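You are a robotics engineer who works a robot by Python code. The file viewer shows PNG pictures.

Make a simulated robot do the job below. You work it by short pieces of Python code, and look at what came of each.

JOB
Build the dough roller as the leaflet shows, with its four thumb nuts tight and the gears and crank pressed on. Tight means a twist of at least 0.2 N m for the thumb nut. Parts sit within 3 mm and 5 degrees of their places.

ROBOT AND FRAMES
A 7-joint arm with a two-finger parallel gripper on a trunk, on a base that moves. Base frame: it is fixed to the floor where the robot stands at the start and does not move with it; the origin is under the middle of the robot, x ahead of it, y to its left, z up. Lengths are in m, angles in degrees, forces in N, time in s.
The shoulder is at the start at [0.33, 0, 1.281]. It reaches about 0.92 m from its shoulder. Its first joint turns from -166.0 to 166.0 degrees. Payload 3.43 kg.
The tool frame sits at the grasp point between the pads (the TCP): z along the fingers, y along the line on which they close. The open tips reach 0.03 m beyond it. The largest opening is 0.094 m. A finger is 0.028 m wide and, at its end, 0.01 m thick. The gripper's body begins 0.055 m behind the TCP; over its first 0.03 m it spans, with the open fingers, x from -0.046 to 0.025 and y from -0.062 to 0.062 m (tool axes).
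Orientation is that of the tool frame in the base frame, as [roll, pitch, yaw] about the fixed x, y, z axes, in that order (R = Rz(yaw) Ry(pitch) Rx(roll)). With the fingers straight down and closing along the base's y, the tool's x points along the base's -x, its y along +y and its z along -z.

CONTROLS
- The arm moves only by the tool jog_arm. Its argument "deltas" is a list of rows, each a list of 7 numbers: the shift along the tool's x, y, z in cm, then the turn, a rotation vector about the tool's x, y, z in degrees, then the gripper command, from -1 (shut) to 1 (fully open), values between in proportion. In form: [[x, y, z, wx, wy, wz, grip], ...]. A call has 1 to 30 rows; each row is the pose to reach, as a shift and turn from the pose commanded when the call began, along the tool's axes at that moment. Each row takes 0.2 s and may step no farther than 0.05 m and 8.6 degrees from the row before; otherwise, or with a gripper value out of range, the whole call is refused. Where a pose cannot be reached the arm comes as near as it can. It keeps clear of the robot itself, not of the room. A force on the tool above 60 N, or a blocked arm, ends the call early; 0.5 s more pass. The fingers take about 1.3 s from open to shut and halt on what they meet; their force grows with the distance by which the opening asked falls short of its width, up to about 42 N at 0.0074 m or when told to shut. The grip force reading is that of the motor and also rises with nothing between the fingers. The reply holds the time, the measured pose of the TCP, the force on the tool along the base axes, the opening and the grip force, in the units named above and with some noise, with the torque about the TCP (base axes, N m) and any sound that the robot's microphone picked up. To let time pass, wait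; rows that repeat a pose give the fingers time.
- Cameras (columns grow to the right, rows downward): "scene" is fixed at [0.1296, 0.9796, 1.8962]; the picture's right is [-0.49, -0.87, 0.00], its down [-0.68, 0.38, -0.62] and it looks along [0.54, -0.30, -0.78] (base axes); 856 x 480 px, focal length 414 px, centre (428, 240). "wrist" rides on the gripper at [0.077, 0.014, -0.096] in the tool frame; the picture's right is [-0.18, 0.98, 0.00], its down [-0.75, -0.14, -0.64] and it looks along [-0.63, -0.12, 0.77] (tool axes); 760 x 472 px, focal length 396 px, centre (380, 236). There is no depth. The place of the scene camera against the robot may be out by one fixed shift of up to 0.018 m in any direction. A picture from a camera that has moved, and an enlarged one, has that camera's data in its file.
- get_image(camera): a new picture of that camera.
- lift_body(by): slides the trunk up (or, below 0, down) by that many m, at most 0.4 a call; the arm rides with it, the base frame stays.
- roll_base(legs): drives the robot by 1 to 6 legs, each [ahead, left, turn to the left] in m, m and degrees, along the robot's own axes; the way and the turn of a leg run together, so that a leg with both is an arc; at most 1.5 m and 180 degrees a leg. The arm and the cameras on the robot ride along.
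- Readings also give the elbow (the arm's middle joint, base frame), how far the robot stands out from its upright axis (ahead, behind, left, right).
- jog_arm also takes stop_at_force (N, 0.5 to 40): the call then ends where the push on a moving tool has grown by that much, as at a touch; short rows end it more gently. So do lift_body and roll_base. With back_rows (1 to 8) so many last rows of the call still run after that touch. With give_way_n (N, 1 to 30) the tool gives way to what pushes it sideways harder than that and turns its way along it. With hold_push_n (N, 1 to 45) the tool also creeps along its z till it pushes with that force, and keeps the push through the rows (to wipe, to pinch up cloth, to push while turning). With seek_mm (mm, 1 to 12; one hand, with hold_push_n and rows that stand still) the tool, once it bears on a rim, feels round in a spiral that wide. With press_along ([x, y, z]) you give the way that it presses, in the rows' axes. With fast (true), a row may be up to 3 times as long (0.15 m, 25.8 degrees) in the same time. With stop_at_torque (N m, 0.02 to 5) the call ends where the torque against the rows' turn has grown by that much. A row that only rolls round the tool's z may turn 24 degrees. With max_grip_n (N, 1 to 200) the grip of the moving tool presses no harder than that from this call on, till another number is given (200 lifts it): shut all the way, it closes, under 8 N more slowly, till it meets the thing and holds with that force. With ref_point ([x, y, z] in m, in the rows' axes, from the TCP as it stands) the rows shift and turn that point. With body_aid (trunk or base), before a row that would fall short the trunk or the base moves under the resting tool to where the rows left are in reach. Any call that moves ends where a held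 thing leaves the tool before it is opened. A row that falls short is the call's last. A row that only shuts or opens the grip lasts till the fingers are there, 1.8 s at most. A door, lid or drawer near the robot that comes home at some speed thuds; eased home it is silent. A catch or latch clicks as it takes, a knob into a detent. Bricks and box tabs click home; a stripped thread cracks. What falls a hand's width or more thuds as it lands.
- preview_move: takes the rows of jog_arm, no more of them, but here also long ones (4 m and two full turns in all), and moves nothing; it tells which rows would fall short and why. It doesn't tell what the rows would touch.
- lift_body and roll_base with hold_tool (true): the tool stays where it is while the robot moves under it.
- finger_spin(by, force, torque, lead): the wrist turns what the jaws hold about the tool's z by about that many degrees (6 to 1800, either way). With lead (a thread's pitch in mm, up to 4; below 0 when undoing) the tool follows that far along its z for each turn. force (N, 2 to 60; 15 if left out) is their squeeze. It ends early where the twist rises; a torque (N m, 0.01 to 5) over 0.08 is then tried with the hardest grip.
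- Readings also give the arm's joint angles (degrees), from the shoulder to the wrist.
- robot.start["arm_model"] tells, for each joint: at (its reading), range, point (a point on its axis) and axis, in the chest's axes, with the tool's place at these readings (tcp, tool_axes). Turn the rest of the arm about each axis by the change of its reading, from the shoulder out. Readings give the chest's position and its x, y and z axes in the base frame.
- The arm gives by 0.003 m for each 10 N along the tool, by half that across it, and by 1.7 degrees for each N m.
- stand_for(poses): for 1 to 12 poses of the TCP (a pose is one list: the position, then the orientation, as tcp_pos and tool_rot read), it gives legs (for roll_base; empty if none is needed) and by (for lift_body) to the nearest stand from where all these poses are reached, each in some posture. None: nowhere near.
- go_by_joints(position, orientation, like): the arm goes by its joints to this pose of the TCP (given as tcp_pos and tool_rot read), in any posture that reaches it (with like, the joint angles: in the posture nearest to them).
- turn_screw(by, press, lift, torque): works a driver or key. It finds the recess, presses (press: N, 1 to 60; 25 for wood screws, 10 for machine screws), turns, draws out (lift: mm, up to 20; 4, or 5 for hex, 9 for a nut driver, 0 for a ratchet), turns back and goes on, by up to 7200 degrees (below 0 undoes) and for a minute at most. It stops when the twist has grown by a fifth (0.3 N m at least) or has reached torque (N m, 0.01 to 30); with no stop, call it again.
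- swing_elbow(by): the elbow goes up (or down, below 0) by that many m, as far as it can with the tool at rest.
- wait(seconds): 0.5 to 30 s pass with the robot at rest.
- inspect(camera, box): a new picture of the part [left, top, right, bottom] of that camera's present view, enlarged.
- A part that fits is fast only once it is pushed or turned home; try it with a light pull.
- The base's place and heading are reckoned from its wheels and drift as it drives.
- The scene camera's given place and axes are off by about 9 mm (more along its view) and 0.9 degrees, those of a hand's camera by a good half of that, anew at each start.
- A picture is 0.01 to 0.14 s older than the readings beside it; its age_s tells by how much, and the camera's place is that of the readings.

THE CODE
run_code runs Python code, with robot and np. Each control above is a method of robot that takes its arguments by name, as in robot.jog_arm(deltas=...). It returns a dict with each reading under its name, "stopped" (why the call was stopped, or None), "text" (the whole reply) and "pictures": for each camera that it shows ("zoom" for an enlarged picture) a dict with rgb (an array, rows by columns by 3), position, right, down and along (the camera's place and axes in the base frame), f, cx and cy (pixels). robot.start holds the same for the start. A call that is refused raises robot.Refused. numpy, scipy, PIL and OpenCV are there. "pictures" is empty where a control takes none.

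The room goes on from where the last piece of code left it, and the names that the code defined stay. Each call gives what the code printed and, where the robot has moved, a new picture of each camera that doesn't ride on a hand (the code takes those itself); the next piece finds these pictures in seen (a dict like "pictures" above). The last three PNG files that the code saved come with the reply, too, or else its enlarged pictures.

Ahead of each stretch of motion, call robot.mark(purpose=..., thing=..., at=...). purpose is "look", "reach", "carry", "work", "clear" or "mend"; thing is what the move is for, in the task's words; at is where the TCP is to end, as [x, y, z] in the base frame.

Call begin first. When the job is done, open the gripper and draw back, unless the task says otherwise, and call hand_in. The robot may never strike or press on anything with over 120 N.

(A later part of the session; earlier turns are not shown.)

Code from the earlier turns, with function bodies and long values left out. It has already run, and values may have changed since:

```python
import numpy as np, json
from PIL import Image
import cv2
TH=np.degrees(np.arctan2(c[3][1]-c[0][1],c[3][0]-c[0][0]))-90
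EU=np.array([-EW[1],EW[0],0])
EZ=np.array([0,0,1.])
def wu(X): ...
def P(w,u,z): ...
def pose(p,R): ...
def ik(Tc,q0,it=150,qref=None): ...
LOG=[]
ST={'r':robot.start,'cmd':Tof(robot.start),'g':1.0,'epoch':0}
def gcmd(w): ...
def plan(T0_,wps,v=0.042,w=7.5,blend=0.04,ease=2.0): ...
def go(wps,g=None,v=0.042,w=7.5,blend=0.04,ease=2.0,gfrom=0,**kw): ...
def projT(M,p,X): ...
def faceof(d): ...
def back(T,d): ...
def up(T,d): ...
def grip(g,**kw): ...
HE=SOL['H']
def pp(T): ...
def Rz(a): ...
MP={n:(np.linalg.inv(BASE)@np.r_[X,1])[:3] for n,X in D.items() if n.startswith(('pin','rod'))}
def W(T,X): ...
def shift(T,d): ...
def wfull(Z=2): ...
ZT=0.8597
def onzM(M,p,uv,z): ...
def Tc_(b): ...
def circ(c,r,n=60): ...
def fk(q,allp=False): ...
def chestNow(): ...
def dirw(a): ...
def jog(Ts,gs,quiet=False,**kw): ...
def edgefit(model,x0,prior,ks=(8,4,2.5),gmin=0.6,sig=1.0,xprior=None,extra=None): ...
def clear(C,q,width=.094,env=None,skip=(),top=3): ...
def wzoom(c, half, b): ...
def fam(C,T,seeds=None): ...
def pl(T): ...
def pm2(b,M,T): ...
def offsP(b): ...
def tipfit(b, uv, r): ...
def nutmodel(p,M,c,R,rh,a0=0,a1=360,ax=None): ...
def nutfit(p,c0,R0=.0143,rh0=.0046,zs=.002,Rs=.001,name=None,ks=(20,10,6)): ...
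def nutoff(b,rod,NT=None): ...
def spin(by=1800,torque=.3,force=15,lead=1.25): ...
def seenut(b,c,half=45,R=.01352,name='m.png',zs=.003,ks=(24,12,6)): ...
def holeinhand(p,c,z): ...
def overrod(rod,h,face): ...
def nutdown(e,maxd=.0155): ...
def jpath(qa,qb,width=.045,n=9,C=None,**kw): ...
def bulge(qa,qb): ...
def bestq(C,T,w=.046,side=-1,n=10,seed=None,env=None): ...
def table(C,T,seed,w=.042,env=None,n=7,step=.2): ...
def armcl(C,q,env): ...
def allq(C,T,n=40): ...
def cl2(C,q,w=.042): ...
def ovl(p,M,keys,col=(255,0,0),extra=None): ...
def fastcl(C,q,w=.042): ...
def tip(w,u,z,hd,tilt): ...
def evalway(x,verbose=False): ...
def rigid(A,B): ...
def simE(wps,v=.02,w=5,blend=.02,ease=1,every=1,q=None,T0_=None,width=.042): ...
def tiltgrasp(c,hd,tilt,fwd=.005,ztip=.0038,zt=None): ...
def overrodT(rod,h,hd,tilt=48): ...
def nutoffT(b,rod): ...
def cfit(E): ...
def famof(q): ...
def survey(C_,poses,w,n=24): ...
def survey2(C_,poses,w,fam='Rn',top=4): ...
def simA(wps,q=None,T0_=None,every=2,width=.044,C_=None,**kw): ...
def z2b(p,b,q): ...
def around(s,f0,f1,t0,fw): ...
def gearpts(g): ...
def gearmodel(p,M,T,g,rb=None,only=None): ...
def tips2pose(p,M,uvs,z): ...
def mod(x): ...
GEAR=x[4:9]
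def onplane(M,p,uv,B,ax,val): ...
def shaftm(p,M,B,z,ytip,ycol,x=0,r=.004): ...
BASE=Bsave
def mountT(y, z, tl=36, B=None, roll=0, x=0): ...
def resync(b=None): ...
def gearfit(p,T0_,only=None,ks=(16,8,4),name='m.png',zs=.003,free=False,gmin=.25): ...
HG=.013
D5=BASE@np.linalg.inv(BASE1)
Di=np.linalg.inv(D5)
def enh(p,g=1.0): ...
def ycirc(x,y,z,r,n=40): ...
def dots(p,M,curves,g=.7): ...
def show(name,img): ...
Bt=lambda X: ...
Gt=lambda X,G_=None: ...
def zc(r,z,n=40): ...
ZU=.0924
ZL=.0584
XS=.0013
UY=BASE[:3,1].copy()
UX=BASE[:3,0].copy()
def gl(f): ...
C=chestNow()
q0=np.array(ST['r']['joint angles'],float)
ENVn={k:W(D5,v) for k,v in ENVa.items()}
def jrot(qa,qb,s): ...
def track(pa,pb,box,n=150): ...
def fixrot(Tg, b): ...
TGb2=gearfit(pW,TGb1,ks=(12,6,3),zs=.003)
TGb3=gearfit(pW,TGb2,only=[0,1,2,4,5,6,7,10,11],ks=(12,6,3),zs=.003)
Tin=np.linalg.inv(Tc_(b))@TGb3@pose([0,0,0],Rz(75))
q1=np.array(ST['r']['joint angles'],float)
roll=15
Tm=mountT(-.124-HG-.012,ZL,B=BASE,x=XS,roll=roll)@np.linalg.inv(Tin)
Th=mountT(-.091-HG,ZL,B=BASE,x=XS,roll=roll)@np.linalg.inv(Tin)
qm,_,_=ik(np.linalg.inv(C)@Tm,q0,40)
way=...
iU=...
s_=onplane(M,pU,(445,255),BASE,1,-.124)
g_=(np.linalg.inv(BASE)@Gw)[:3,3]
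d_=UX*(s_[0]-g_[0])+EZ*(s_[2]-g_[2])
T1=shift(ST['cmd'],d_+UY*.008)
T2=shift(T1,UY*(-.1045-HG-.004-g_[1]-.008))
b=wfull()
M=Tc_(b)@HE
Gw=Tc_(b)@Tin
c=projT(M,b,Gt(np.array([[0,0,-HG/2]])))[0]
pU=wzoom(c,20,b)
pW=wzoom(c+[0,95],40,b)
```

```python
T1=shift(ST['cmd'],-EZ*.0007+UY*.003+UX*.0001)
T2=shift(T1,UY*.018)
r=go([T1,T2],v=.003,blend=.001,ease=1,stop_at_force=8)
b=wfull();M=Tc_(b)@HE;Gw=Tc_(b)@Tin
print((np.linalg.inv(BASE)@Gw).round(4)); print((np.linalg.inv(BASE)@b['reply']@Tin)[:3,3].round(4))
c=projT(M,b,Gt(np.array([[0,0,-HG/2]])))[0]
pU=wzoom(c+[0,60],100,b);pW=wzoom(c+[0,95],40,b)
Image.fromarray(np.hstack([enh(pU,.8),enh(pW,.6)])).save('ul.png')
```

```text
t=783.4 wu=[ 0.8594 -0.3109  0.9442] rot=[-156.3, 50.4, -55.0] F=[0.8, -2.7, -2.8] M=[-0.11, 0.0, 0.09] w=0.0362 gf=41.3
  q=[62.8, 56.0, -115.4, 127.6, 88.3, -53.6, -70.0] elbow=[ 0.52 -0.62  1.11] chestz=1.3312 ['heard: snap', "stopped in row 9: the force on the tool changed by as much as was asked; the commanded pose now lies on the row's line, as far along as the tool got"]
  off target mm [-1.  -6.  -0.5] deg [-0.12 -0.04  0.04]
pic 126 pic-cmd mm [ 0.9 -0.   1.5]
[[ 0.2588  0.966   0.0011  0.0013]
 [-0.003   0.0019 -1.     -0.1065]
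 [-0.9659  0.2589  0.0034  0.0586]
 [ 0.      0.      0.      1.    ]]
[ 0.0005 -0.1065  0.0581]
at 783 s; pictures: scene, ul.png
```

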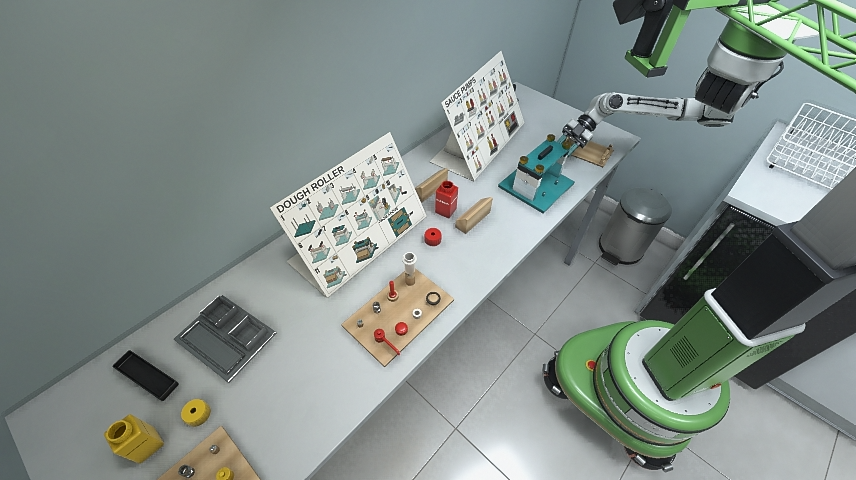

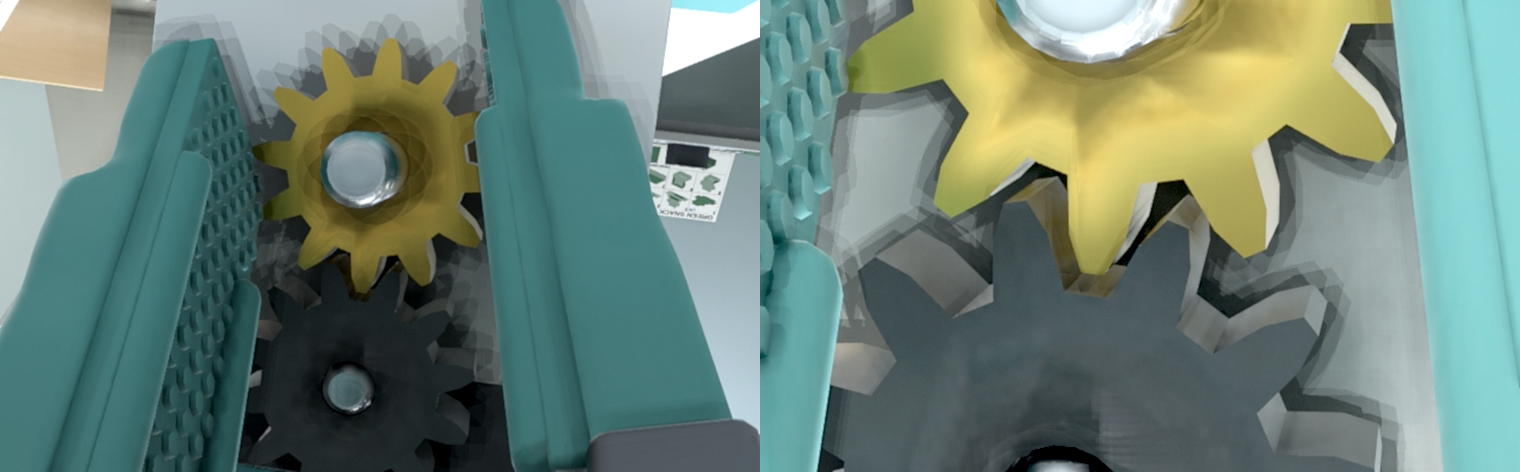

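```python
tiles=[]
for i in (45,46):
    p=LOG[i];M_=p['T']@HE;c=projT(M_,p,P(1.25,-.595,.88)[None])[0];print(i,p['rgb'].shape,c,wu(M_[:3,3]))
    c=c.astype(int);h=130
    im=cv2.copyMakeBorder(p['rgb'],300,300,300,300,cv2.BORDER_CONSTANT)[c[1]+300-h:c[1]+300+h,c[0]+300-h:c[0]+300+h]
    tiles.append(cv2.resize(im,(780,780),interpolation=cv2.INTER_CUBIC))
Image.fromarray(np.hstack(tiles)).save('ul.png')
p=robot.inspect(camera='scene',box=[280,200,422,296])['pictures']['zoom'];Image.fromarray(p['rgb']).save('leaf.png')
p=robot.inspect(camera='scene',box=[490,70,632,150])['pictures']['zoom'];Image.fromarray(p['rgb']).save('cr.png')
```

```text
45 (944, 1520, 3) [344.5431 297.184 ] [ 1.1411 -0.6612  1.0832]
46 (944, 1520, 3) [135.0544 355.9831] [ 1.1406 -0.6561  1.0126]
at 783 s; pictures: ul.png, leaf.png, cr.png
```

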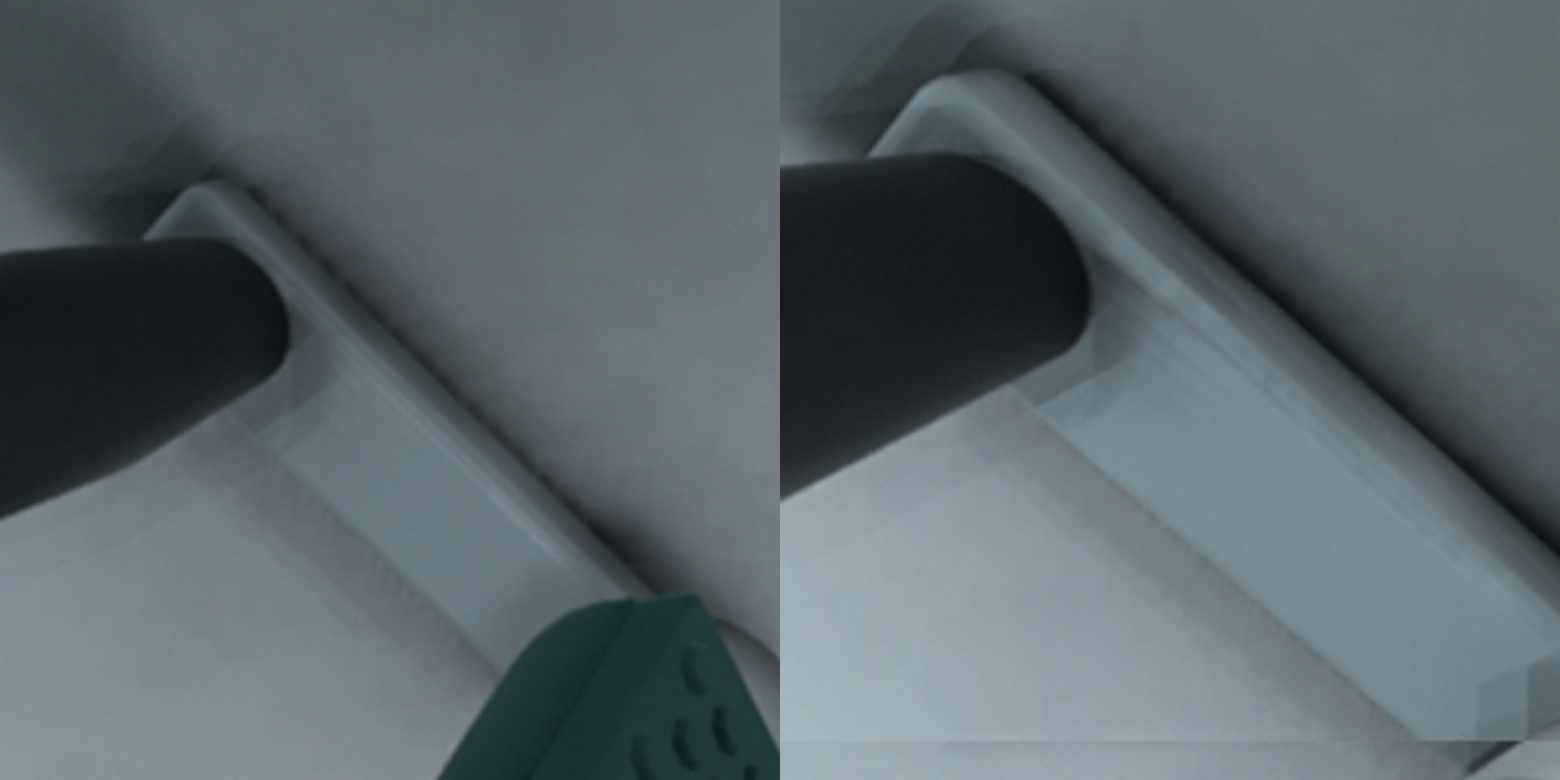

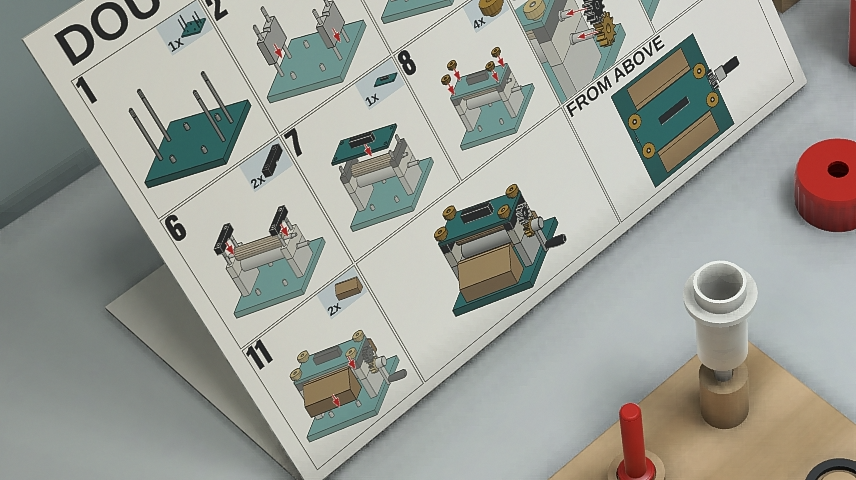

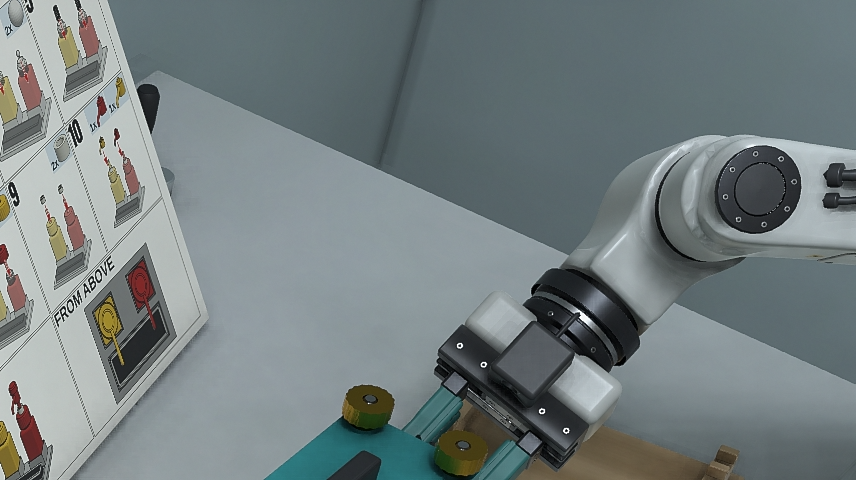

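```python
tiles=[]
for i in (45,46):
    p=LOG[i];im=enh(dict(rgb=p['rgb'][0:760,0:760]),.7);tiles.append(im)
Image.fromarray(np.hstack(tiles)).save('ul.png')
p=robot.inspect(camera='scene',box=[345,165,425,215])['pictures']['zoom'];Image.fromarray(p['rgb']).save('leaf.png')
```

```text
at 783 s; pictures: ul.png, leaf.png
```

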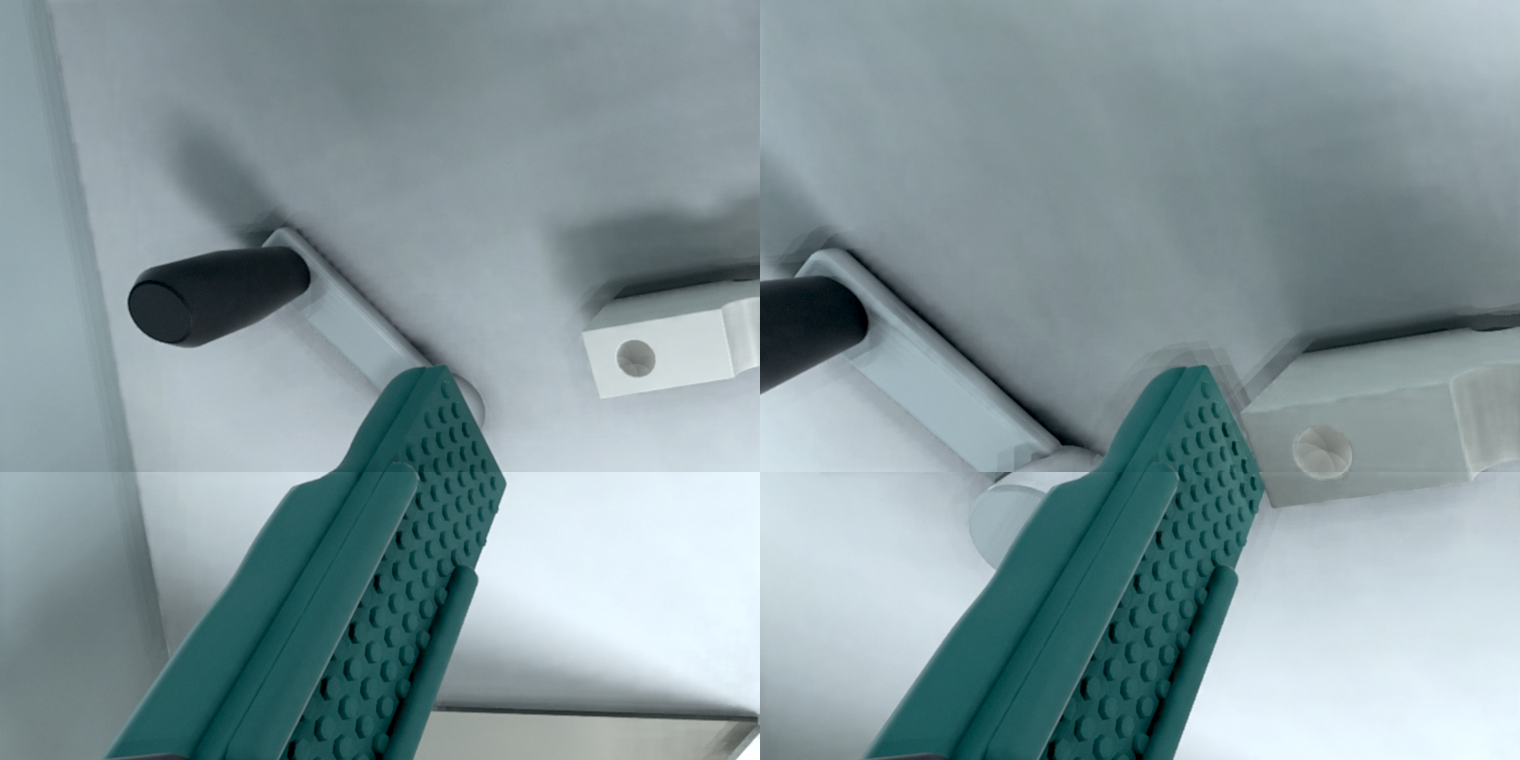

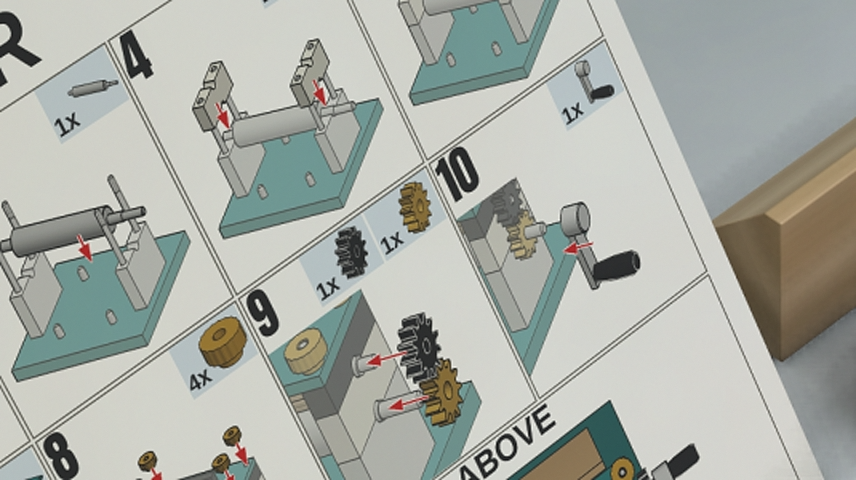

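```python
p5,p6=LOG[45],LOG[46];M5,M6=p5['T']@HE,p6['T']@HE
def crank_pts(x):
    w_,u_,hd,L,rh,hh,aw,at,hl=x
    T_=pose(P(w_,u_,ZT),Rz(TH+hd))
    return T_,[circ([0,0,hh],rh,30),circ([0,0,0],rh,30),np.array([[s,sg*aw,at] for sg in(1,-1) for s in np.linspace(.01,L+.008,10)]),np.array([[s,sg*aw,0] for sg in(1,-1) for s in np.linspace(.01,L+.008,10)]),circ([L,0,hl],.0075,20),circ([L,0,at],.007,20)]
for uv in((283,232),(290,272),(430,365),(485,410)): print(wu(onzM(M5,p5,uv,ZT+.003)))
for uv in((65,250),(85,315),(300,447)): print(wu(onzM(M6,p6,uv,ZT+.003)))
for z in(.05,.06,.07,.08): print(z,wu(onzM(M5,p5,(160,312),ZT+z)))
for z in(.015,.02,.025): print(z,wu(onzM(M6,p6,(210,520),ZT+z)),wu(onzM(M6,p6,(250,484),ZT+z)))
print({k:np.round(v,4) for k,v in MP.items()})
```

```text
[ 1.2755 -0.6048  0.8627]
[ 1.2745 -0.5938  0.8627]
[ 1.2349 -0.5734  0.8627]
[ 1.2183 -0.5621  0.8627]
[ 1.2744 -0.6066  0.8627]
[ 1.273  -0.594   0.8627]
[ 1.232  -0.5727  0.8627]
0.05 [ 1.277  -0.5934  0.9097]
0.06 [ 1.2691 -0.5973  0.9197]
0.07 [ 1.2613 -0.6012  0.9297]
0.08 [ 1.2535 -0.6051  0.9397]
0.015 [ 1.2447 -0.5589  0.8747] [ 1.2354 -0.5691  0.8747]
0.02 [ 1.2409 -0.5624  0.8797] [ 1.232  -0.5722  0.8797]
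0.025 [ 1.2371 -0.5659  0.8847] [ 1.2286 -0.5754  0.8847]
{'pinBL': array([0.0521, 0.0399, 0.0148]), 'pinBR': array([ 0.052 , -0.0401,  0.0148]), 'pinFL': array([-0.0521,  0.0401,  0.0148]), 'pinFR': array([-0.0522, -0.0399,  0.0148]), 'rodBL_b': array([ 0.0301,  0.08  , -0.0001]), 'rodBL_t': array([0.03  , 0.08  , 0.1375]), 'rodBR_b': array([ 0.03  , -0.0801,  0.0021]), 'rodBR_t': array([ 0.03  , -0.08  ,  0.1375]), 'rodFL_b': array([-0.03  ,  0.08  ,  0.0001]), 'rodFL_t': array([-0.03  ,  0.08  ,  0.1375]), 'rodFR_b': array([-0.03  , -0.08  ,  0.0014]), 'rodFR_t': array([-0.03  , -0.08  ,  0.1375])}
at 783 s; pictures: none, as the robot has not moved
```

```python
p=LOG[117];M_=Tc_(p)@HE
for uv in((337,116),(556,72),(800,22),(985,203)): print(onplane(M_,p,uv,BASE,2,0.)*1000)
print('rack',wu(ENVn['rack'].min(0)) if False else np.array([wu(x_) for x_ in ENVn['rack']]).min(0),np.array([wu(x_) for x_ in ENVn['rack']]).max(0))
LS=np.array([wu(x_) for x_ in ENVn['leafS']]);print('leafS right',LS[np.argsort(LS[:,1])[:3]],LS[LS[:,2]>1.11][np.argmin(LS[LS[:,2]>1.11][:,1])])
p=LOG[45];print('base of S',[wu(onzM(M5,p,uv,ZT)) for uv in((440,707),(755,715))])
hubc=P(1.2305,-.562,ZT+.02);armhd=-35
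C=chestNow();q0=np.array(ST['r']['joint angles'],float)
for hd in(-35,-20,-10,0):
    Tg=tiltgrasp(hubc,hd,37,fwd=.0095,ztip=.005,zt=ZT)
    qs=sorted(allq(C,Tg,30),key=lambda q:np.abs(q-q0).max())
    print('hd',hd,len(qs))
    for q in qs[:3]: print('    ',q.round(0),'elbow',wu(W(C,fk(q,True)[1][3])).round(2),clear(C,q,.04,env=ENVn,top=3))
Image.fromarray(np.hstack([LOG[45]['rgb'][:,:960],LOG[46]['rgb'][:,:960]])).save('ul.png')
```

```text
[  91.6537 -102.6194    0.    ]
[  37.0255 -102.7415    0.    ]
[ -19.6569 -103.2902    0.    ]
[-92.9551  88.3342   0.    ]
rack [ 0.7312 -0.5538  0.8714] [ 0.9337 -0.4103  0.8944]
leafS right [[ 1.1007 -0.4668  0.8594]
 [ 1.1042 -0.4664  0.8654]
 [ 1.1076 -0.4659  0.8713]] [ 1.2443 -0.4475  1.1104]
base of S [array([ 1.2335, -0.4385,  0.8597]), array([ 1.1182, -0.4592,  0.8597])]
hd -35 17
     [  -0.   80. -138.   53.   58.  -34.  -85.] elbow [ 0.83 -0.49  1.24] [(0.002, 'body', 'leafS'), (0.015, 'wrist', 'leafS'), (0.041, 'j6', 'leafS')]
     [   1.   78. -134.   53.   56.  -36.  -88.] elbow [ 0.82 -0.5   1.23] [(0.002, 'body', 'leafS'), (0.015, 'wrist', 'leafS'), (0.041, 'j6', 'leafS')]
     [   3.   74. -123.   52.   50.  -40.  -94.] elbow [ 0.81 -0.5   1.21] [(0.002, 'body', 'leafS'), (0.015, 'wrist', 'leafS'), (0.041, 'j6', 'leafS')]
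hd -20 17
     [   1.   83. -147.   56.   57.  -19.  -90.] elbow [ 0.82 -0.51  1.26] [(0.007, 'body', 'leafS'), (0.037, 'wrist', 'leafS'), (0.051, 'body', 'table')]
     [   8.   73. -119.   55.   50.  -33. -111.] elbow [ 0.8  -0.53  1.21] [(0.007, 'body', 'leafS'), (0.037, 'wrist', 'leafS'), (0.051, 'body', 'table')]
     [   9.   70. -114.   54.   47.  -35. -115.] elbow [ 0.79 -0.52  1.19] [(0.007, 'body', 'leafS'), (0.037, 'wrist', 'leafS'), (0.051, 'body', 'table')]
hd -10 19
     [   5.   81. -140.   56.   62.  -16. -110.] elbow [ 0.81 -0.52  1.25] [(0.023, 'body', 'leafS'), (0.051, 'body', 'table'), (0.052, 'wrist', 'leafS')]
     [   8.   78. -130.   56.   60.  -22. -119.] elbow [ 0.8  -0.53  1.23] [(0.023, 'body', 'leafS'), (0.051, 'body', 'table'), (0.052, 'wrist', 'leafS')]
     [   8.   77. -128.   56.   60.  -23. -120.] elbow [ 0.8  -0.53  1.23] [(0.023, 'body', 'leafS'), (0.051, 'body', 'table'), (0.052, 'wrist', 'leafS')]
hd 0 21
     [  11.   72. -114.   53.   70.  -26. -151.] elbow [ 0.79 -0.54  1.2 ] [(0.038, 'body', 'leafS'), (0.051, 'body', 'table'), (0.067, 'wrist', 'leafS')]
     [  11.   60.  -84.   51.   54.  -40. -166.] elbow [ 0.77 -0.52  1.15] [(0.038, 'body', 'leafS'), (0.051, 'body', 'table'), (0.067, 'wrist', 'leafS')]
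     [   5.   77. -144.   32.  -18.   18.  -39.] elbow [ 0.81 -0.52  1.22] [(0.038, 'body', 'leafS'), (0.051, 'body', 'table'), (0.067, 'wrist', 'leafS')]
at 783 s; pictures: ul.png
```

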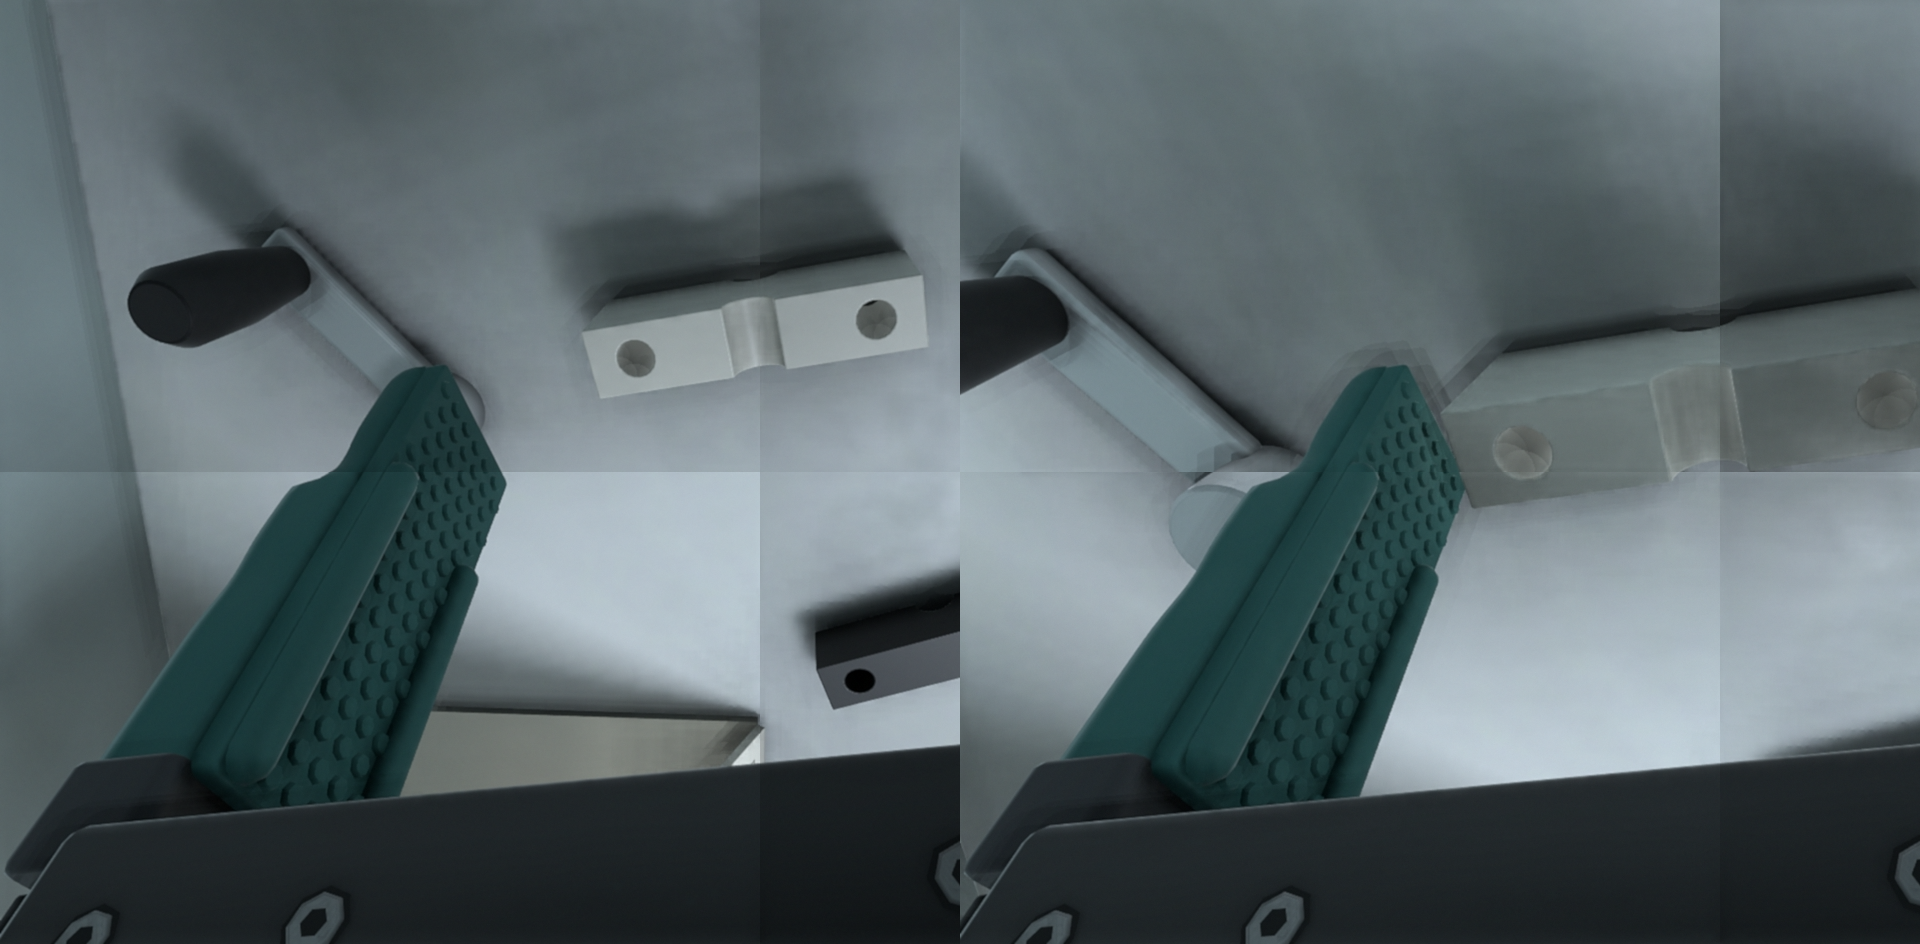

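```python
hubc=W(D5,P(1.2305,-.562,ZT+.02));armhd=-36;print(wu(hubc))
hdC=-12
TgC=tiltgrasp(hubc,hdC,37,fwd=.0095,ztip=.005,zt=ZT)
TpC=pose(back(TgC,.04)[:3,3]+EZ*.05-EU*.005,TgC[:3,:3]);print(wu(TpC[:3,3]))
qc,_,_=ik(np.linalg.inv(C)@TpC,np.array([10.,75,-120,66,60,-30,-120]),40);print(qc.round(0))
Ta=shift(ST['cmd'],-UY*.035+EZ*.004)
way=[Ta,pose(P(.885,-.42,1.03),jrot(q0,qc,.15)),pose(P(1.03,-.57,1.03),jrot(q0,qc,.7)),TpC]
qe=simA([Di@T_ for T_ in way],width=.052,every=2,blend=[.02,.06,.08])
print(wu(W(C,fk(qe,True)[1][3])))
qg=simA([Di@TgC],q=qe,T0_=Di@TpC,width=.045,every=1)
```

```text
[ 1.2114 -0.5708  0.8791]
[ 1.1795 -0.5691  0.979 ]
[  24.   81. -115.   80.   48.  -40. -118.]
[ 0.874 -0.319  0.947] [  64.   57. -115.  127.   90.  -54.  -72.]  [(0.018, 'finger', 'asm'), (0.019, 'finger', 'asm')]
[ 0.885 -0.375  0.984] [  64.   63. -107.  127.   96.  -59.  -76.]  [(0.074, 'finger', 'asm'), (0.076, 'finger', 'asm')]
[ 0.916 -0.428  1.025] [ 60.  69. -99. 125.  96. -63. -81.]  [(0.095, 'finger', 'rack'), (0.11, 'finger', 'rack')]
[ 0.952 -0.468  1.031] [ 56.  73. -97. 121.  91. -65. -89.]  [(0.088, 'finger', 'rack'), (0.123, 'finger', 'rack')]
[ 0.989 -0.504  1.031] [ 52.  76. -98. 116.  84. -64. -98.]  [(0.092, 'finger', 'rack'), (0.135, 'finger', 'rack')]
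[ 1.029 -0.537  1.028] [  48.   78.  -99.  110.   76.  -62. -106.]  [(0.103, 'finger', 'rack'), (0.131, 'finger', 'leafS')]
[ 1.077 -0.557  1.019] [  42.   78. -101.  103.   66.  -58. -113.]  [(0.105, 'finger', 'leafS'), (0.139, 'finger', 'rack')]
[ 1.136 -0.562  1.001] [  34.   77. -104.   93.   56.  -52. -119.]  [(0.073, 'finger', 'leafS'), (0.103, 'body', 'leafS')]
[ 1.191 -0.561  0.982] [  26.   75. -107.   81.   47.  -46. -124.]  [(0.06, 'body', 'leafS'), (0.067, 'finger', 'leafS')]
[ 1.199 -0.561  0.98 ] [  25.   75. -107.   79.   46.  -45. -124.]  [(0.055, 'body', 'leafS'), (0.066, 'finger', 'leafS')]
worst 0.018
[ 0.7315 -0.6014  1.2255]
[ 1.201 -0.561  0.973] [  24.   75. -107.   78.   46.  -44. -125.]  [(0.052, 'body', 'leafS'), (0.069, 'finger', 'leafS')]
[ 1.206 -0.561  0.952] [  23.   73. -108.   74.   45.  -42. -125.]  [(0.043, 'body', 'leafS'), (0.066, 'finger', 'leafS')]
[ 1.214 -0.561  0.925] [  20.   70. -108.   68.   46.  -39. -126.]  [(0.033, 'body', 'leafS'), (0.063, 'finger', 'leafS')]
[ 1.22  -0.56   0.905] [  17.   69. -109.   63.   46.  -36. -128.]  [(0.03, 'body', 'leafS'), (0.059, 'body', 'table')]
[ 1.222 -0.56   0.898] [  16.   68. -109.   61.   47.  -35. -128.]  [(0.029, 'body', 'leafS'), (0.052, 'body', 'table')]
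worst 0.029
at 783 s; pictures: none, as the robot has not moved
```

```python
Tq=shift(ST['cmd'],-UY*.0006)
Ta=shift(Tq,-UY*.035+EZ*.003)
robot.mark(purpose='clear',thing='brass gear',at=list(map(float,Ta[:3,3])))
g_=gcmd(.052);Ts=plan(Tq,[Ta],v=.02)
r=jog([Tq,Tq,Tq]+Ts,[g_]*(3+len(Ts)))
b=wfull();M=Tc_(b)@HE;bG=b
TGk=mountT(-.107,ZU,B=BASE,x=XS)@pose([0,0,0],Rz(15));TGl=mountT(-.107,ZL,B=BASE,x=XS)
c=projT(M,b,TGl[:3,3][None])[0]
pW=wzoom(c+[0,70],100,b);pGear=pW
TGk=gearfit(pW,TGk,only=[2,3,4,5,6,7,8,9],ks=(10,5,3),name=None);print((np.linalg.inv(BASE)@TGk)[:3,3]*1000)
TGl=gearfit(pW,TGl,only=[0,1,2,3,4,8,9,10,11],ks=(10,5,3),name=None);print((np.linalg.inv(BASE)@TGl)[:3,3]*1000)
Image.fromarray(np.hstack([enh(pW,.7),dots(pW,M,[(m_[2],(255,0,0)) for T_ in(TGk,TGl) for m_ in gearmodel(pW,M,T_,GEAR)])])).save('ul.png')
```

```text
t=785.5 wu=[ 0.8598 -0.3452  0.9473] rot=[-156.3, 50.4, -55.0] F=[-0.9, 0.6, 0.0] M=[-0.01, -0.02, 0.01] w=0.052 gf=0.1
  q=[65.0, 57.8, -112.8, 125.1, 94.5, -56.2, -75.8] elbow=[ 0.51 -0.63  1.12] chestz=1.3312 
  off target mm [ 0.5  1.3 -0.4] deg [-0.12 -0.04  0.04]
pic 127 pic-cmd mm [-0.2  1.4 -0.1]
edgefit n 96 median |res| 0.17 >2px 0
gear [ 0.8617 -0.2918  0.9708] moved [-0.16  0.38  2.38] [-0.24  0.   -0.  ] sd [0.13 0.11 0.58]
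[   1.6259 -109.3809   92.6482]
edgefit n 108 median |res| 0.17 >2px 1
gear [ 0.8615 -0.2903  0.9374] moved [-0.88  0.04  0.88] [-0.11 -0.   -0.  ] sd [0.04 0.07 0.52]
[   1.3354 -107.8785   59.279 ]
at 786 s; pictures: scene, ul.png
```

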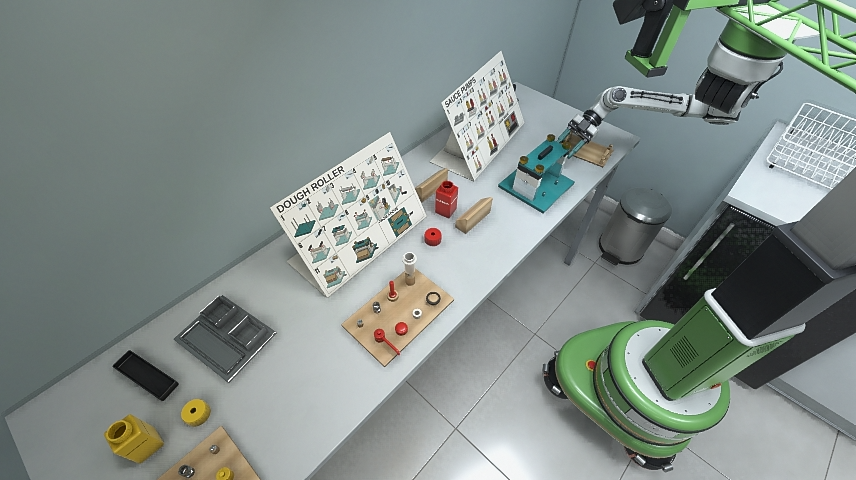

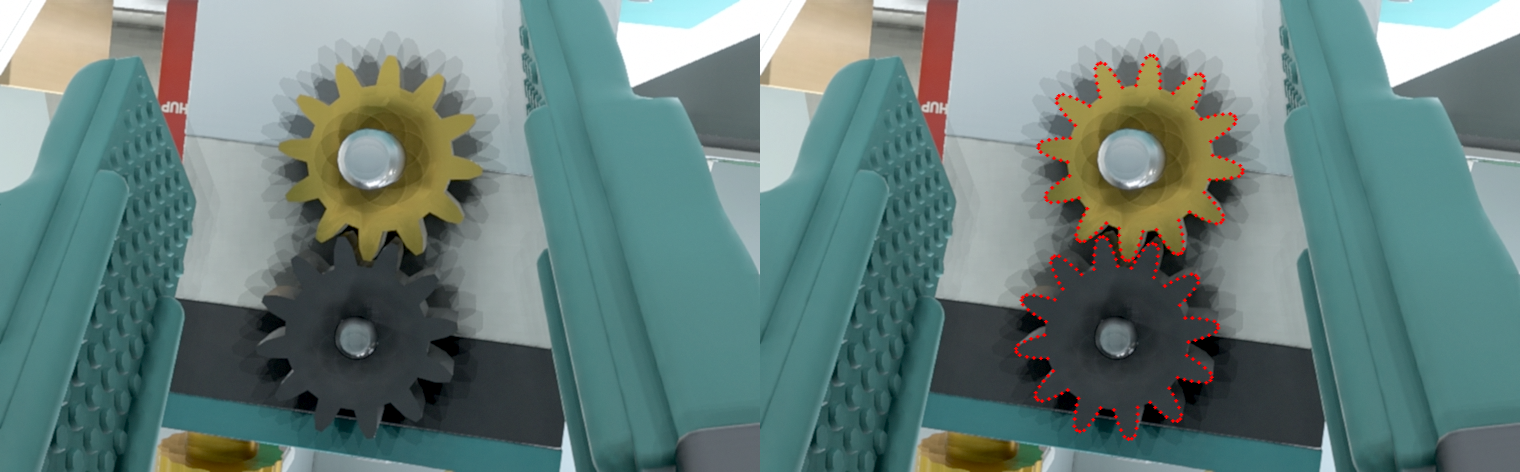

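```python
hdC=-8
TgC=tiltgrasp(hubc,hdC,37,fwd=.0095,ztip=.005,zt=ZT)
TpC=pose(back(TgC,.035)[:3,3]+EZ*.045-EU*.003,TgC[:3,:3]);print(wu(TpC[:3,3]))
q0=np.array(ST['r']['joint angles'],float)
qc,_,_=ik(np.linalg.inv(C)@TpC,np.array([25.,75,-107,79,46,-45,-124]),40);print(qc.round(0))
way=[pose(P(.88,-.41,1.03),jrot(q0,qc,.15)),pose(P(1.03,-.57,1.03),jrot(q0,qc,.7)),TpC]
qe=simA([Di@T_ for T_ in way],width=.046,every=4,blend=[.06,.08])
robot.mark(purpose='reach',thing='crank',at=list(map(float,TgC[:3,3])))
r=go(way,g=gcmd(.044),blend=[.06,.08],ease=2.5)
b=wfull();M=Tc_(b)@HE
c=projT(M,b,(hubc+dirw(armhd)*.025)[None])[0];print(c)
pW=wzoom(c,130,b)
Image.fromarray(np.hstack([enh(pW,.8),cv2.resize(b['rgb'],(760,472))])).save('ul.png')
```

```text
[ 1.1821 -0.5697  0.97  ]
[  25.   75. -108.   78.   49.  -41. -130.]
[ 0.876 -0.35   0.956] [  65.   59. -112.  126.   94.  -57.  -75.]  [(0.046, 'cam', 'rack'), (0.049, 'finger', 'asm')]
[ 0.929 -0.44   1.03 ] [ 59.  71. -98. 125.  93. -63. -85.]  [(0.092, 'finger', 'rack'), (0.116, 'finger', 'rack')]
[ 1.006 -0.519  1.03 ] [  51.   76.  -98.  114.   80.  -62. -104.]  [(0.096, 'finger', 'rack'), (0.138, 'finger', 'rack')]
[ 1.105 -0.562  1.008] [  40.   77. -102.   99.   62.  -54. -121.]  [(0.09, 'finger', 'leafS'), (0.132, 'body', 'leafS')]
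[ 1.201 -0.561  0.971] [  25.   74. -106.   78.   48.  -42. -131.]  [(0.055, 'body', 'leafS'), (0.07, 'finger', 'leafS')]
worst 0.046
t=789.6 wu=[ 1.1822 -0.5685  0.9717] rot=[180.0, -37.1, 9.9] F=[0.8, -0.5, -0.4] M=[0.02, 0.02, 0.01] w=0.0441 gf=0.0
  q=[24.9, 73.8, -106.0, 77.5, 48.6, -42.3, -131.7] elbow=[ 0.73 -0.6   1.22] chestz=1.331 
  off target mm [-0.4  0.3  1.7] deg [-0.07 -0.22  0.33]
pic 128 pic-cmd mm [ 0.3 -0.4 -0.3]
[789.5219 269.7284]
at 790 s; pictures: scene, ul.png
```

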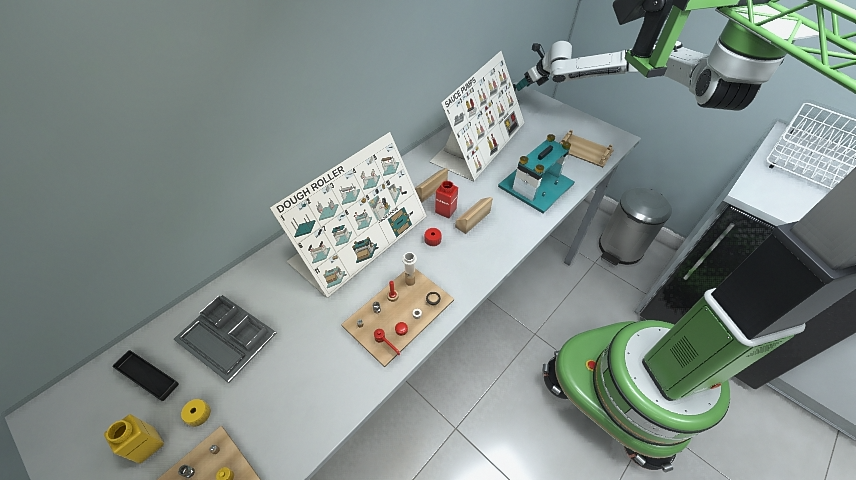

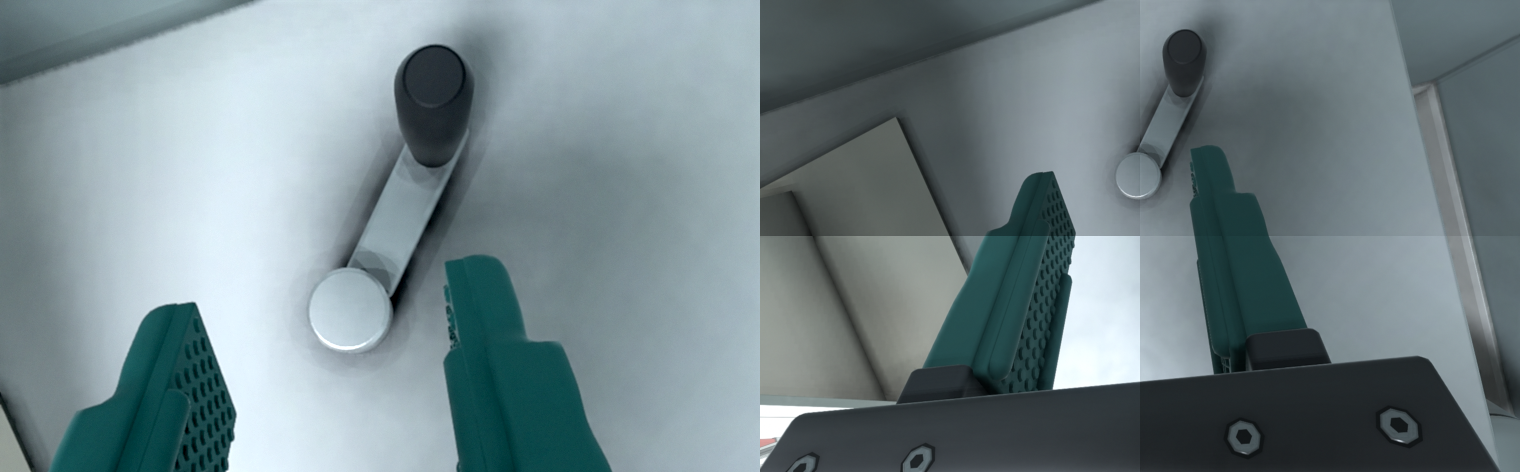

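```python
pC=wzoom((770,315),62,b)
hz=ZT+.02
h0=onzM(M,pW,(350,309),hz);print(wu(h0))
def hubmodel(p,M_,x): return [(p,M_,circ([x[0],x[1],x[3]],x[2],48))]
x_,sd=edgefit(lambda x:hubmodel(pC,M,x),np.r_[h0[:2],.012,hz],[.003,.003,.002,1e-6],ks=(12,6,3),gmin=.25,sig=1.5)
print(wu(np.r_[x_[:2],hz]),x_[2])
hub1=np.r_[x_[:2],hz];RH=x_[2]
a_=onzM(M,pW,(405,145),ZT+.005);a2=onzM(M,pW,(352,259),ZT+.005);print(faceof(a_-a2))
a3=onzM(M,pW,(468,133),ZT+.005);a4=onzM(M,pW,(395,289),ZT+.005);print(faceof(a3-a4))
for z in(.05,.055,.06): print(z,wu(onzM(M,pW,(435,76),ZT+z)),faceof(onzM(M,pW,(435,76),ZT+z)-hub1),np.linalg.norm((onzM(M,pW,(435,76),ZT+z)-hub1)[:2]))
print('S base corner',wu(onzM(M,b,(272,235),ZT)),wu(onzM(M,b,(415,545),ZT)))
Image.fromarray(np.hstack([enh(pC,.8),dots(pC,M,[(circ(hub1,RH),(255,0,0)),(circ(hub1-EZ*.02,RH),(0,255,0))])])).save('ul.png')
```

```text
[ 1.2142 -0.5718  0.8797]
edgefit n 48 median |res| 0.58 >2px 2
[ 1.2144 -0.5715  0.8797] 0.011538094642664504
-41.249686876332454
-40.98858337152789
0.05 [ 1.2573 -0.6085  0.9097] -40.77123828965387 0.056684566478270096
0.055 [ 1.2554 -0.6079  0.9147] -41.663230698010466 0.054842530736956246
0.06 [ 1.2534 -0.6074  0.9197] -42.61697535943186 0.05301470886893078
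S base corner [ 1.2913 -0.4383  0.8597] [ 1.1896 -0.4545  0.8597]
at 790 s; pictures: ul.png
```

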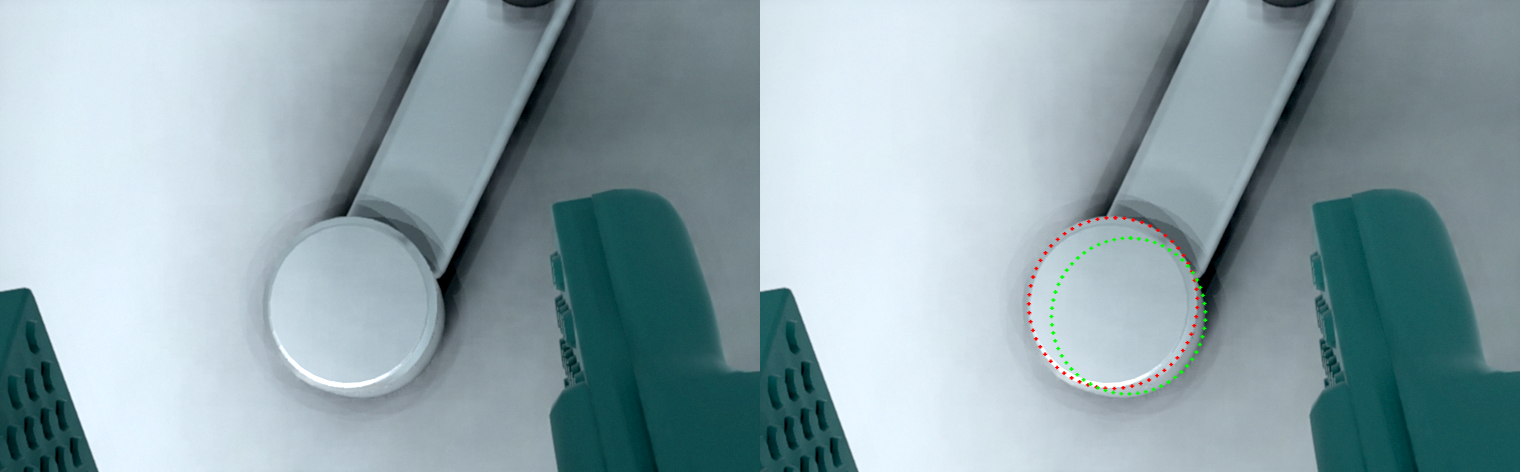

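```python
armhd=-41.1;hdC=-10
TgC=tiltgrasp(hub1,hdC,37,fwd=.0085,ztip=.004,zt=ZT)
Tmid=pose(back(TgC,.012)[:3,3]+EZ*.012,TgC[:3,:3])
qg=simA([Di@Tmid,Di@TgC],width=.044,every=2)
r=go([Tmid,TgC],v=.025,blend=.012,ease=2.5,stop_at_force=6)
b=wfull();M=Tc_(b)@HE
c=projT(M,b,hub1[None])[0];pC=wzoom(c,62,b);pW=wzoom(c+[30,-130],210,b)
x_,sd=edgefit(lambda x:hubmodel(pC,M,x),np.r_[hub1[:2],RH,hz],[.003,.003,.002,1e-6],ks=(16,8,3),gmin=.25,sig=1.5)
hub2=np.r_[x_[:2],hz];print(wu(hub2),x_[2],W(np.linalg.inv(Tc_(b)),hub2)*1000)
Image.fromarray(np.hstack([enh(pW,.8),dots(pC,M,[(circ(hub2,x_[2]),(255,0,0)),(circ(hub2-EZ*.02,x_[2]),(0,255,0))])])).save('ul.png')
```

```text
[ 1.204 -0.561  0.961] [  24.   73. -106.   76.   48.  -42. -132.]  [(0.051, 'body', 'leafS'), (0.07, 'finger', 'leafS')]
[ 1.221 -0.561  0.906] [  17.   68. -107.   62.   48.  -36. -133.]  [(0.033, 'body', 'leafS'), (0.06, 'body', 'table')]
[ 1.224 -0.561  0.897] [  16.   67. -107.   59.   49.  -34. -134.]  [(0.032, 'body', 'leafS'), (0.051, 'body', 'table')]
worst 0.032
t=793.1 wu=[ 1.2064 -0.5684  0.8965] rot=[-179.7, -36.9, 7.7] F=[0.3, -0.6, -0.1] M=[0.01, 0.0, -0.01] w=0.0441 gf=0.1
  q=[15.8, 67.3, -106.4, 59.3, 49.2, -34.5, -134.1] elbow=[ 0.76 -0.55  1.18] chestz=1.331 
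  off target mm [0.9 0.4 0.5] deg [0.13 0.01 0.31]
pic 129 pic-cmd mm [ 0.9  0.4 -0.7]
Traceback (most recent call last):
  File "code238", line 7, in <module>
    c=projT(M,b,hub1[None])[0];pC=wzoom(c,62,b);pW=wzoom(c+[30,-130],210,b)
                                                   ~~~~~^^^^^^^^^^^^^^^^^^^
  File "code91", line 3, in wzoom
    p=dict(zoom([c[0]/2-half*760/472,c[1]/2-half,c[0]/2+half*760/472,c[1]/2+half],cam='wrist'));p['T']=b['T'];p['cmd']=b['cmd'];return p
           ~~~~^^^^^^^^^^^^^^^^^^^^^^^^^^^^^^^^^^^^^^^^^^^^^^^^^^^^^^^^^^^^^^^^^^^^^^^^^^^^^^^
  File "code2", line 3, in zoom
    r=robot.inspect(camera=cam,box=box); p=r['pictures']['zoom']
Refused: -54.987131961514535 is not a number from 0 to 472
at 793 s; pictures: scene, 1071_zoom.png, 1072_zoom.png, 1073_zoom.png
```

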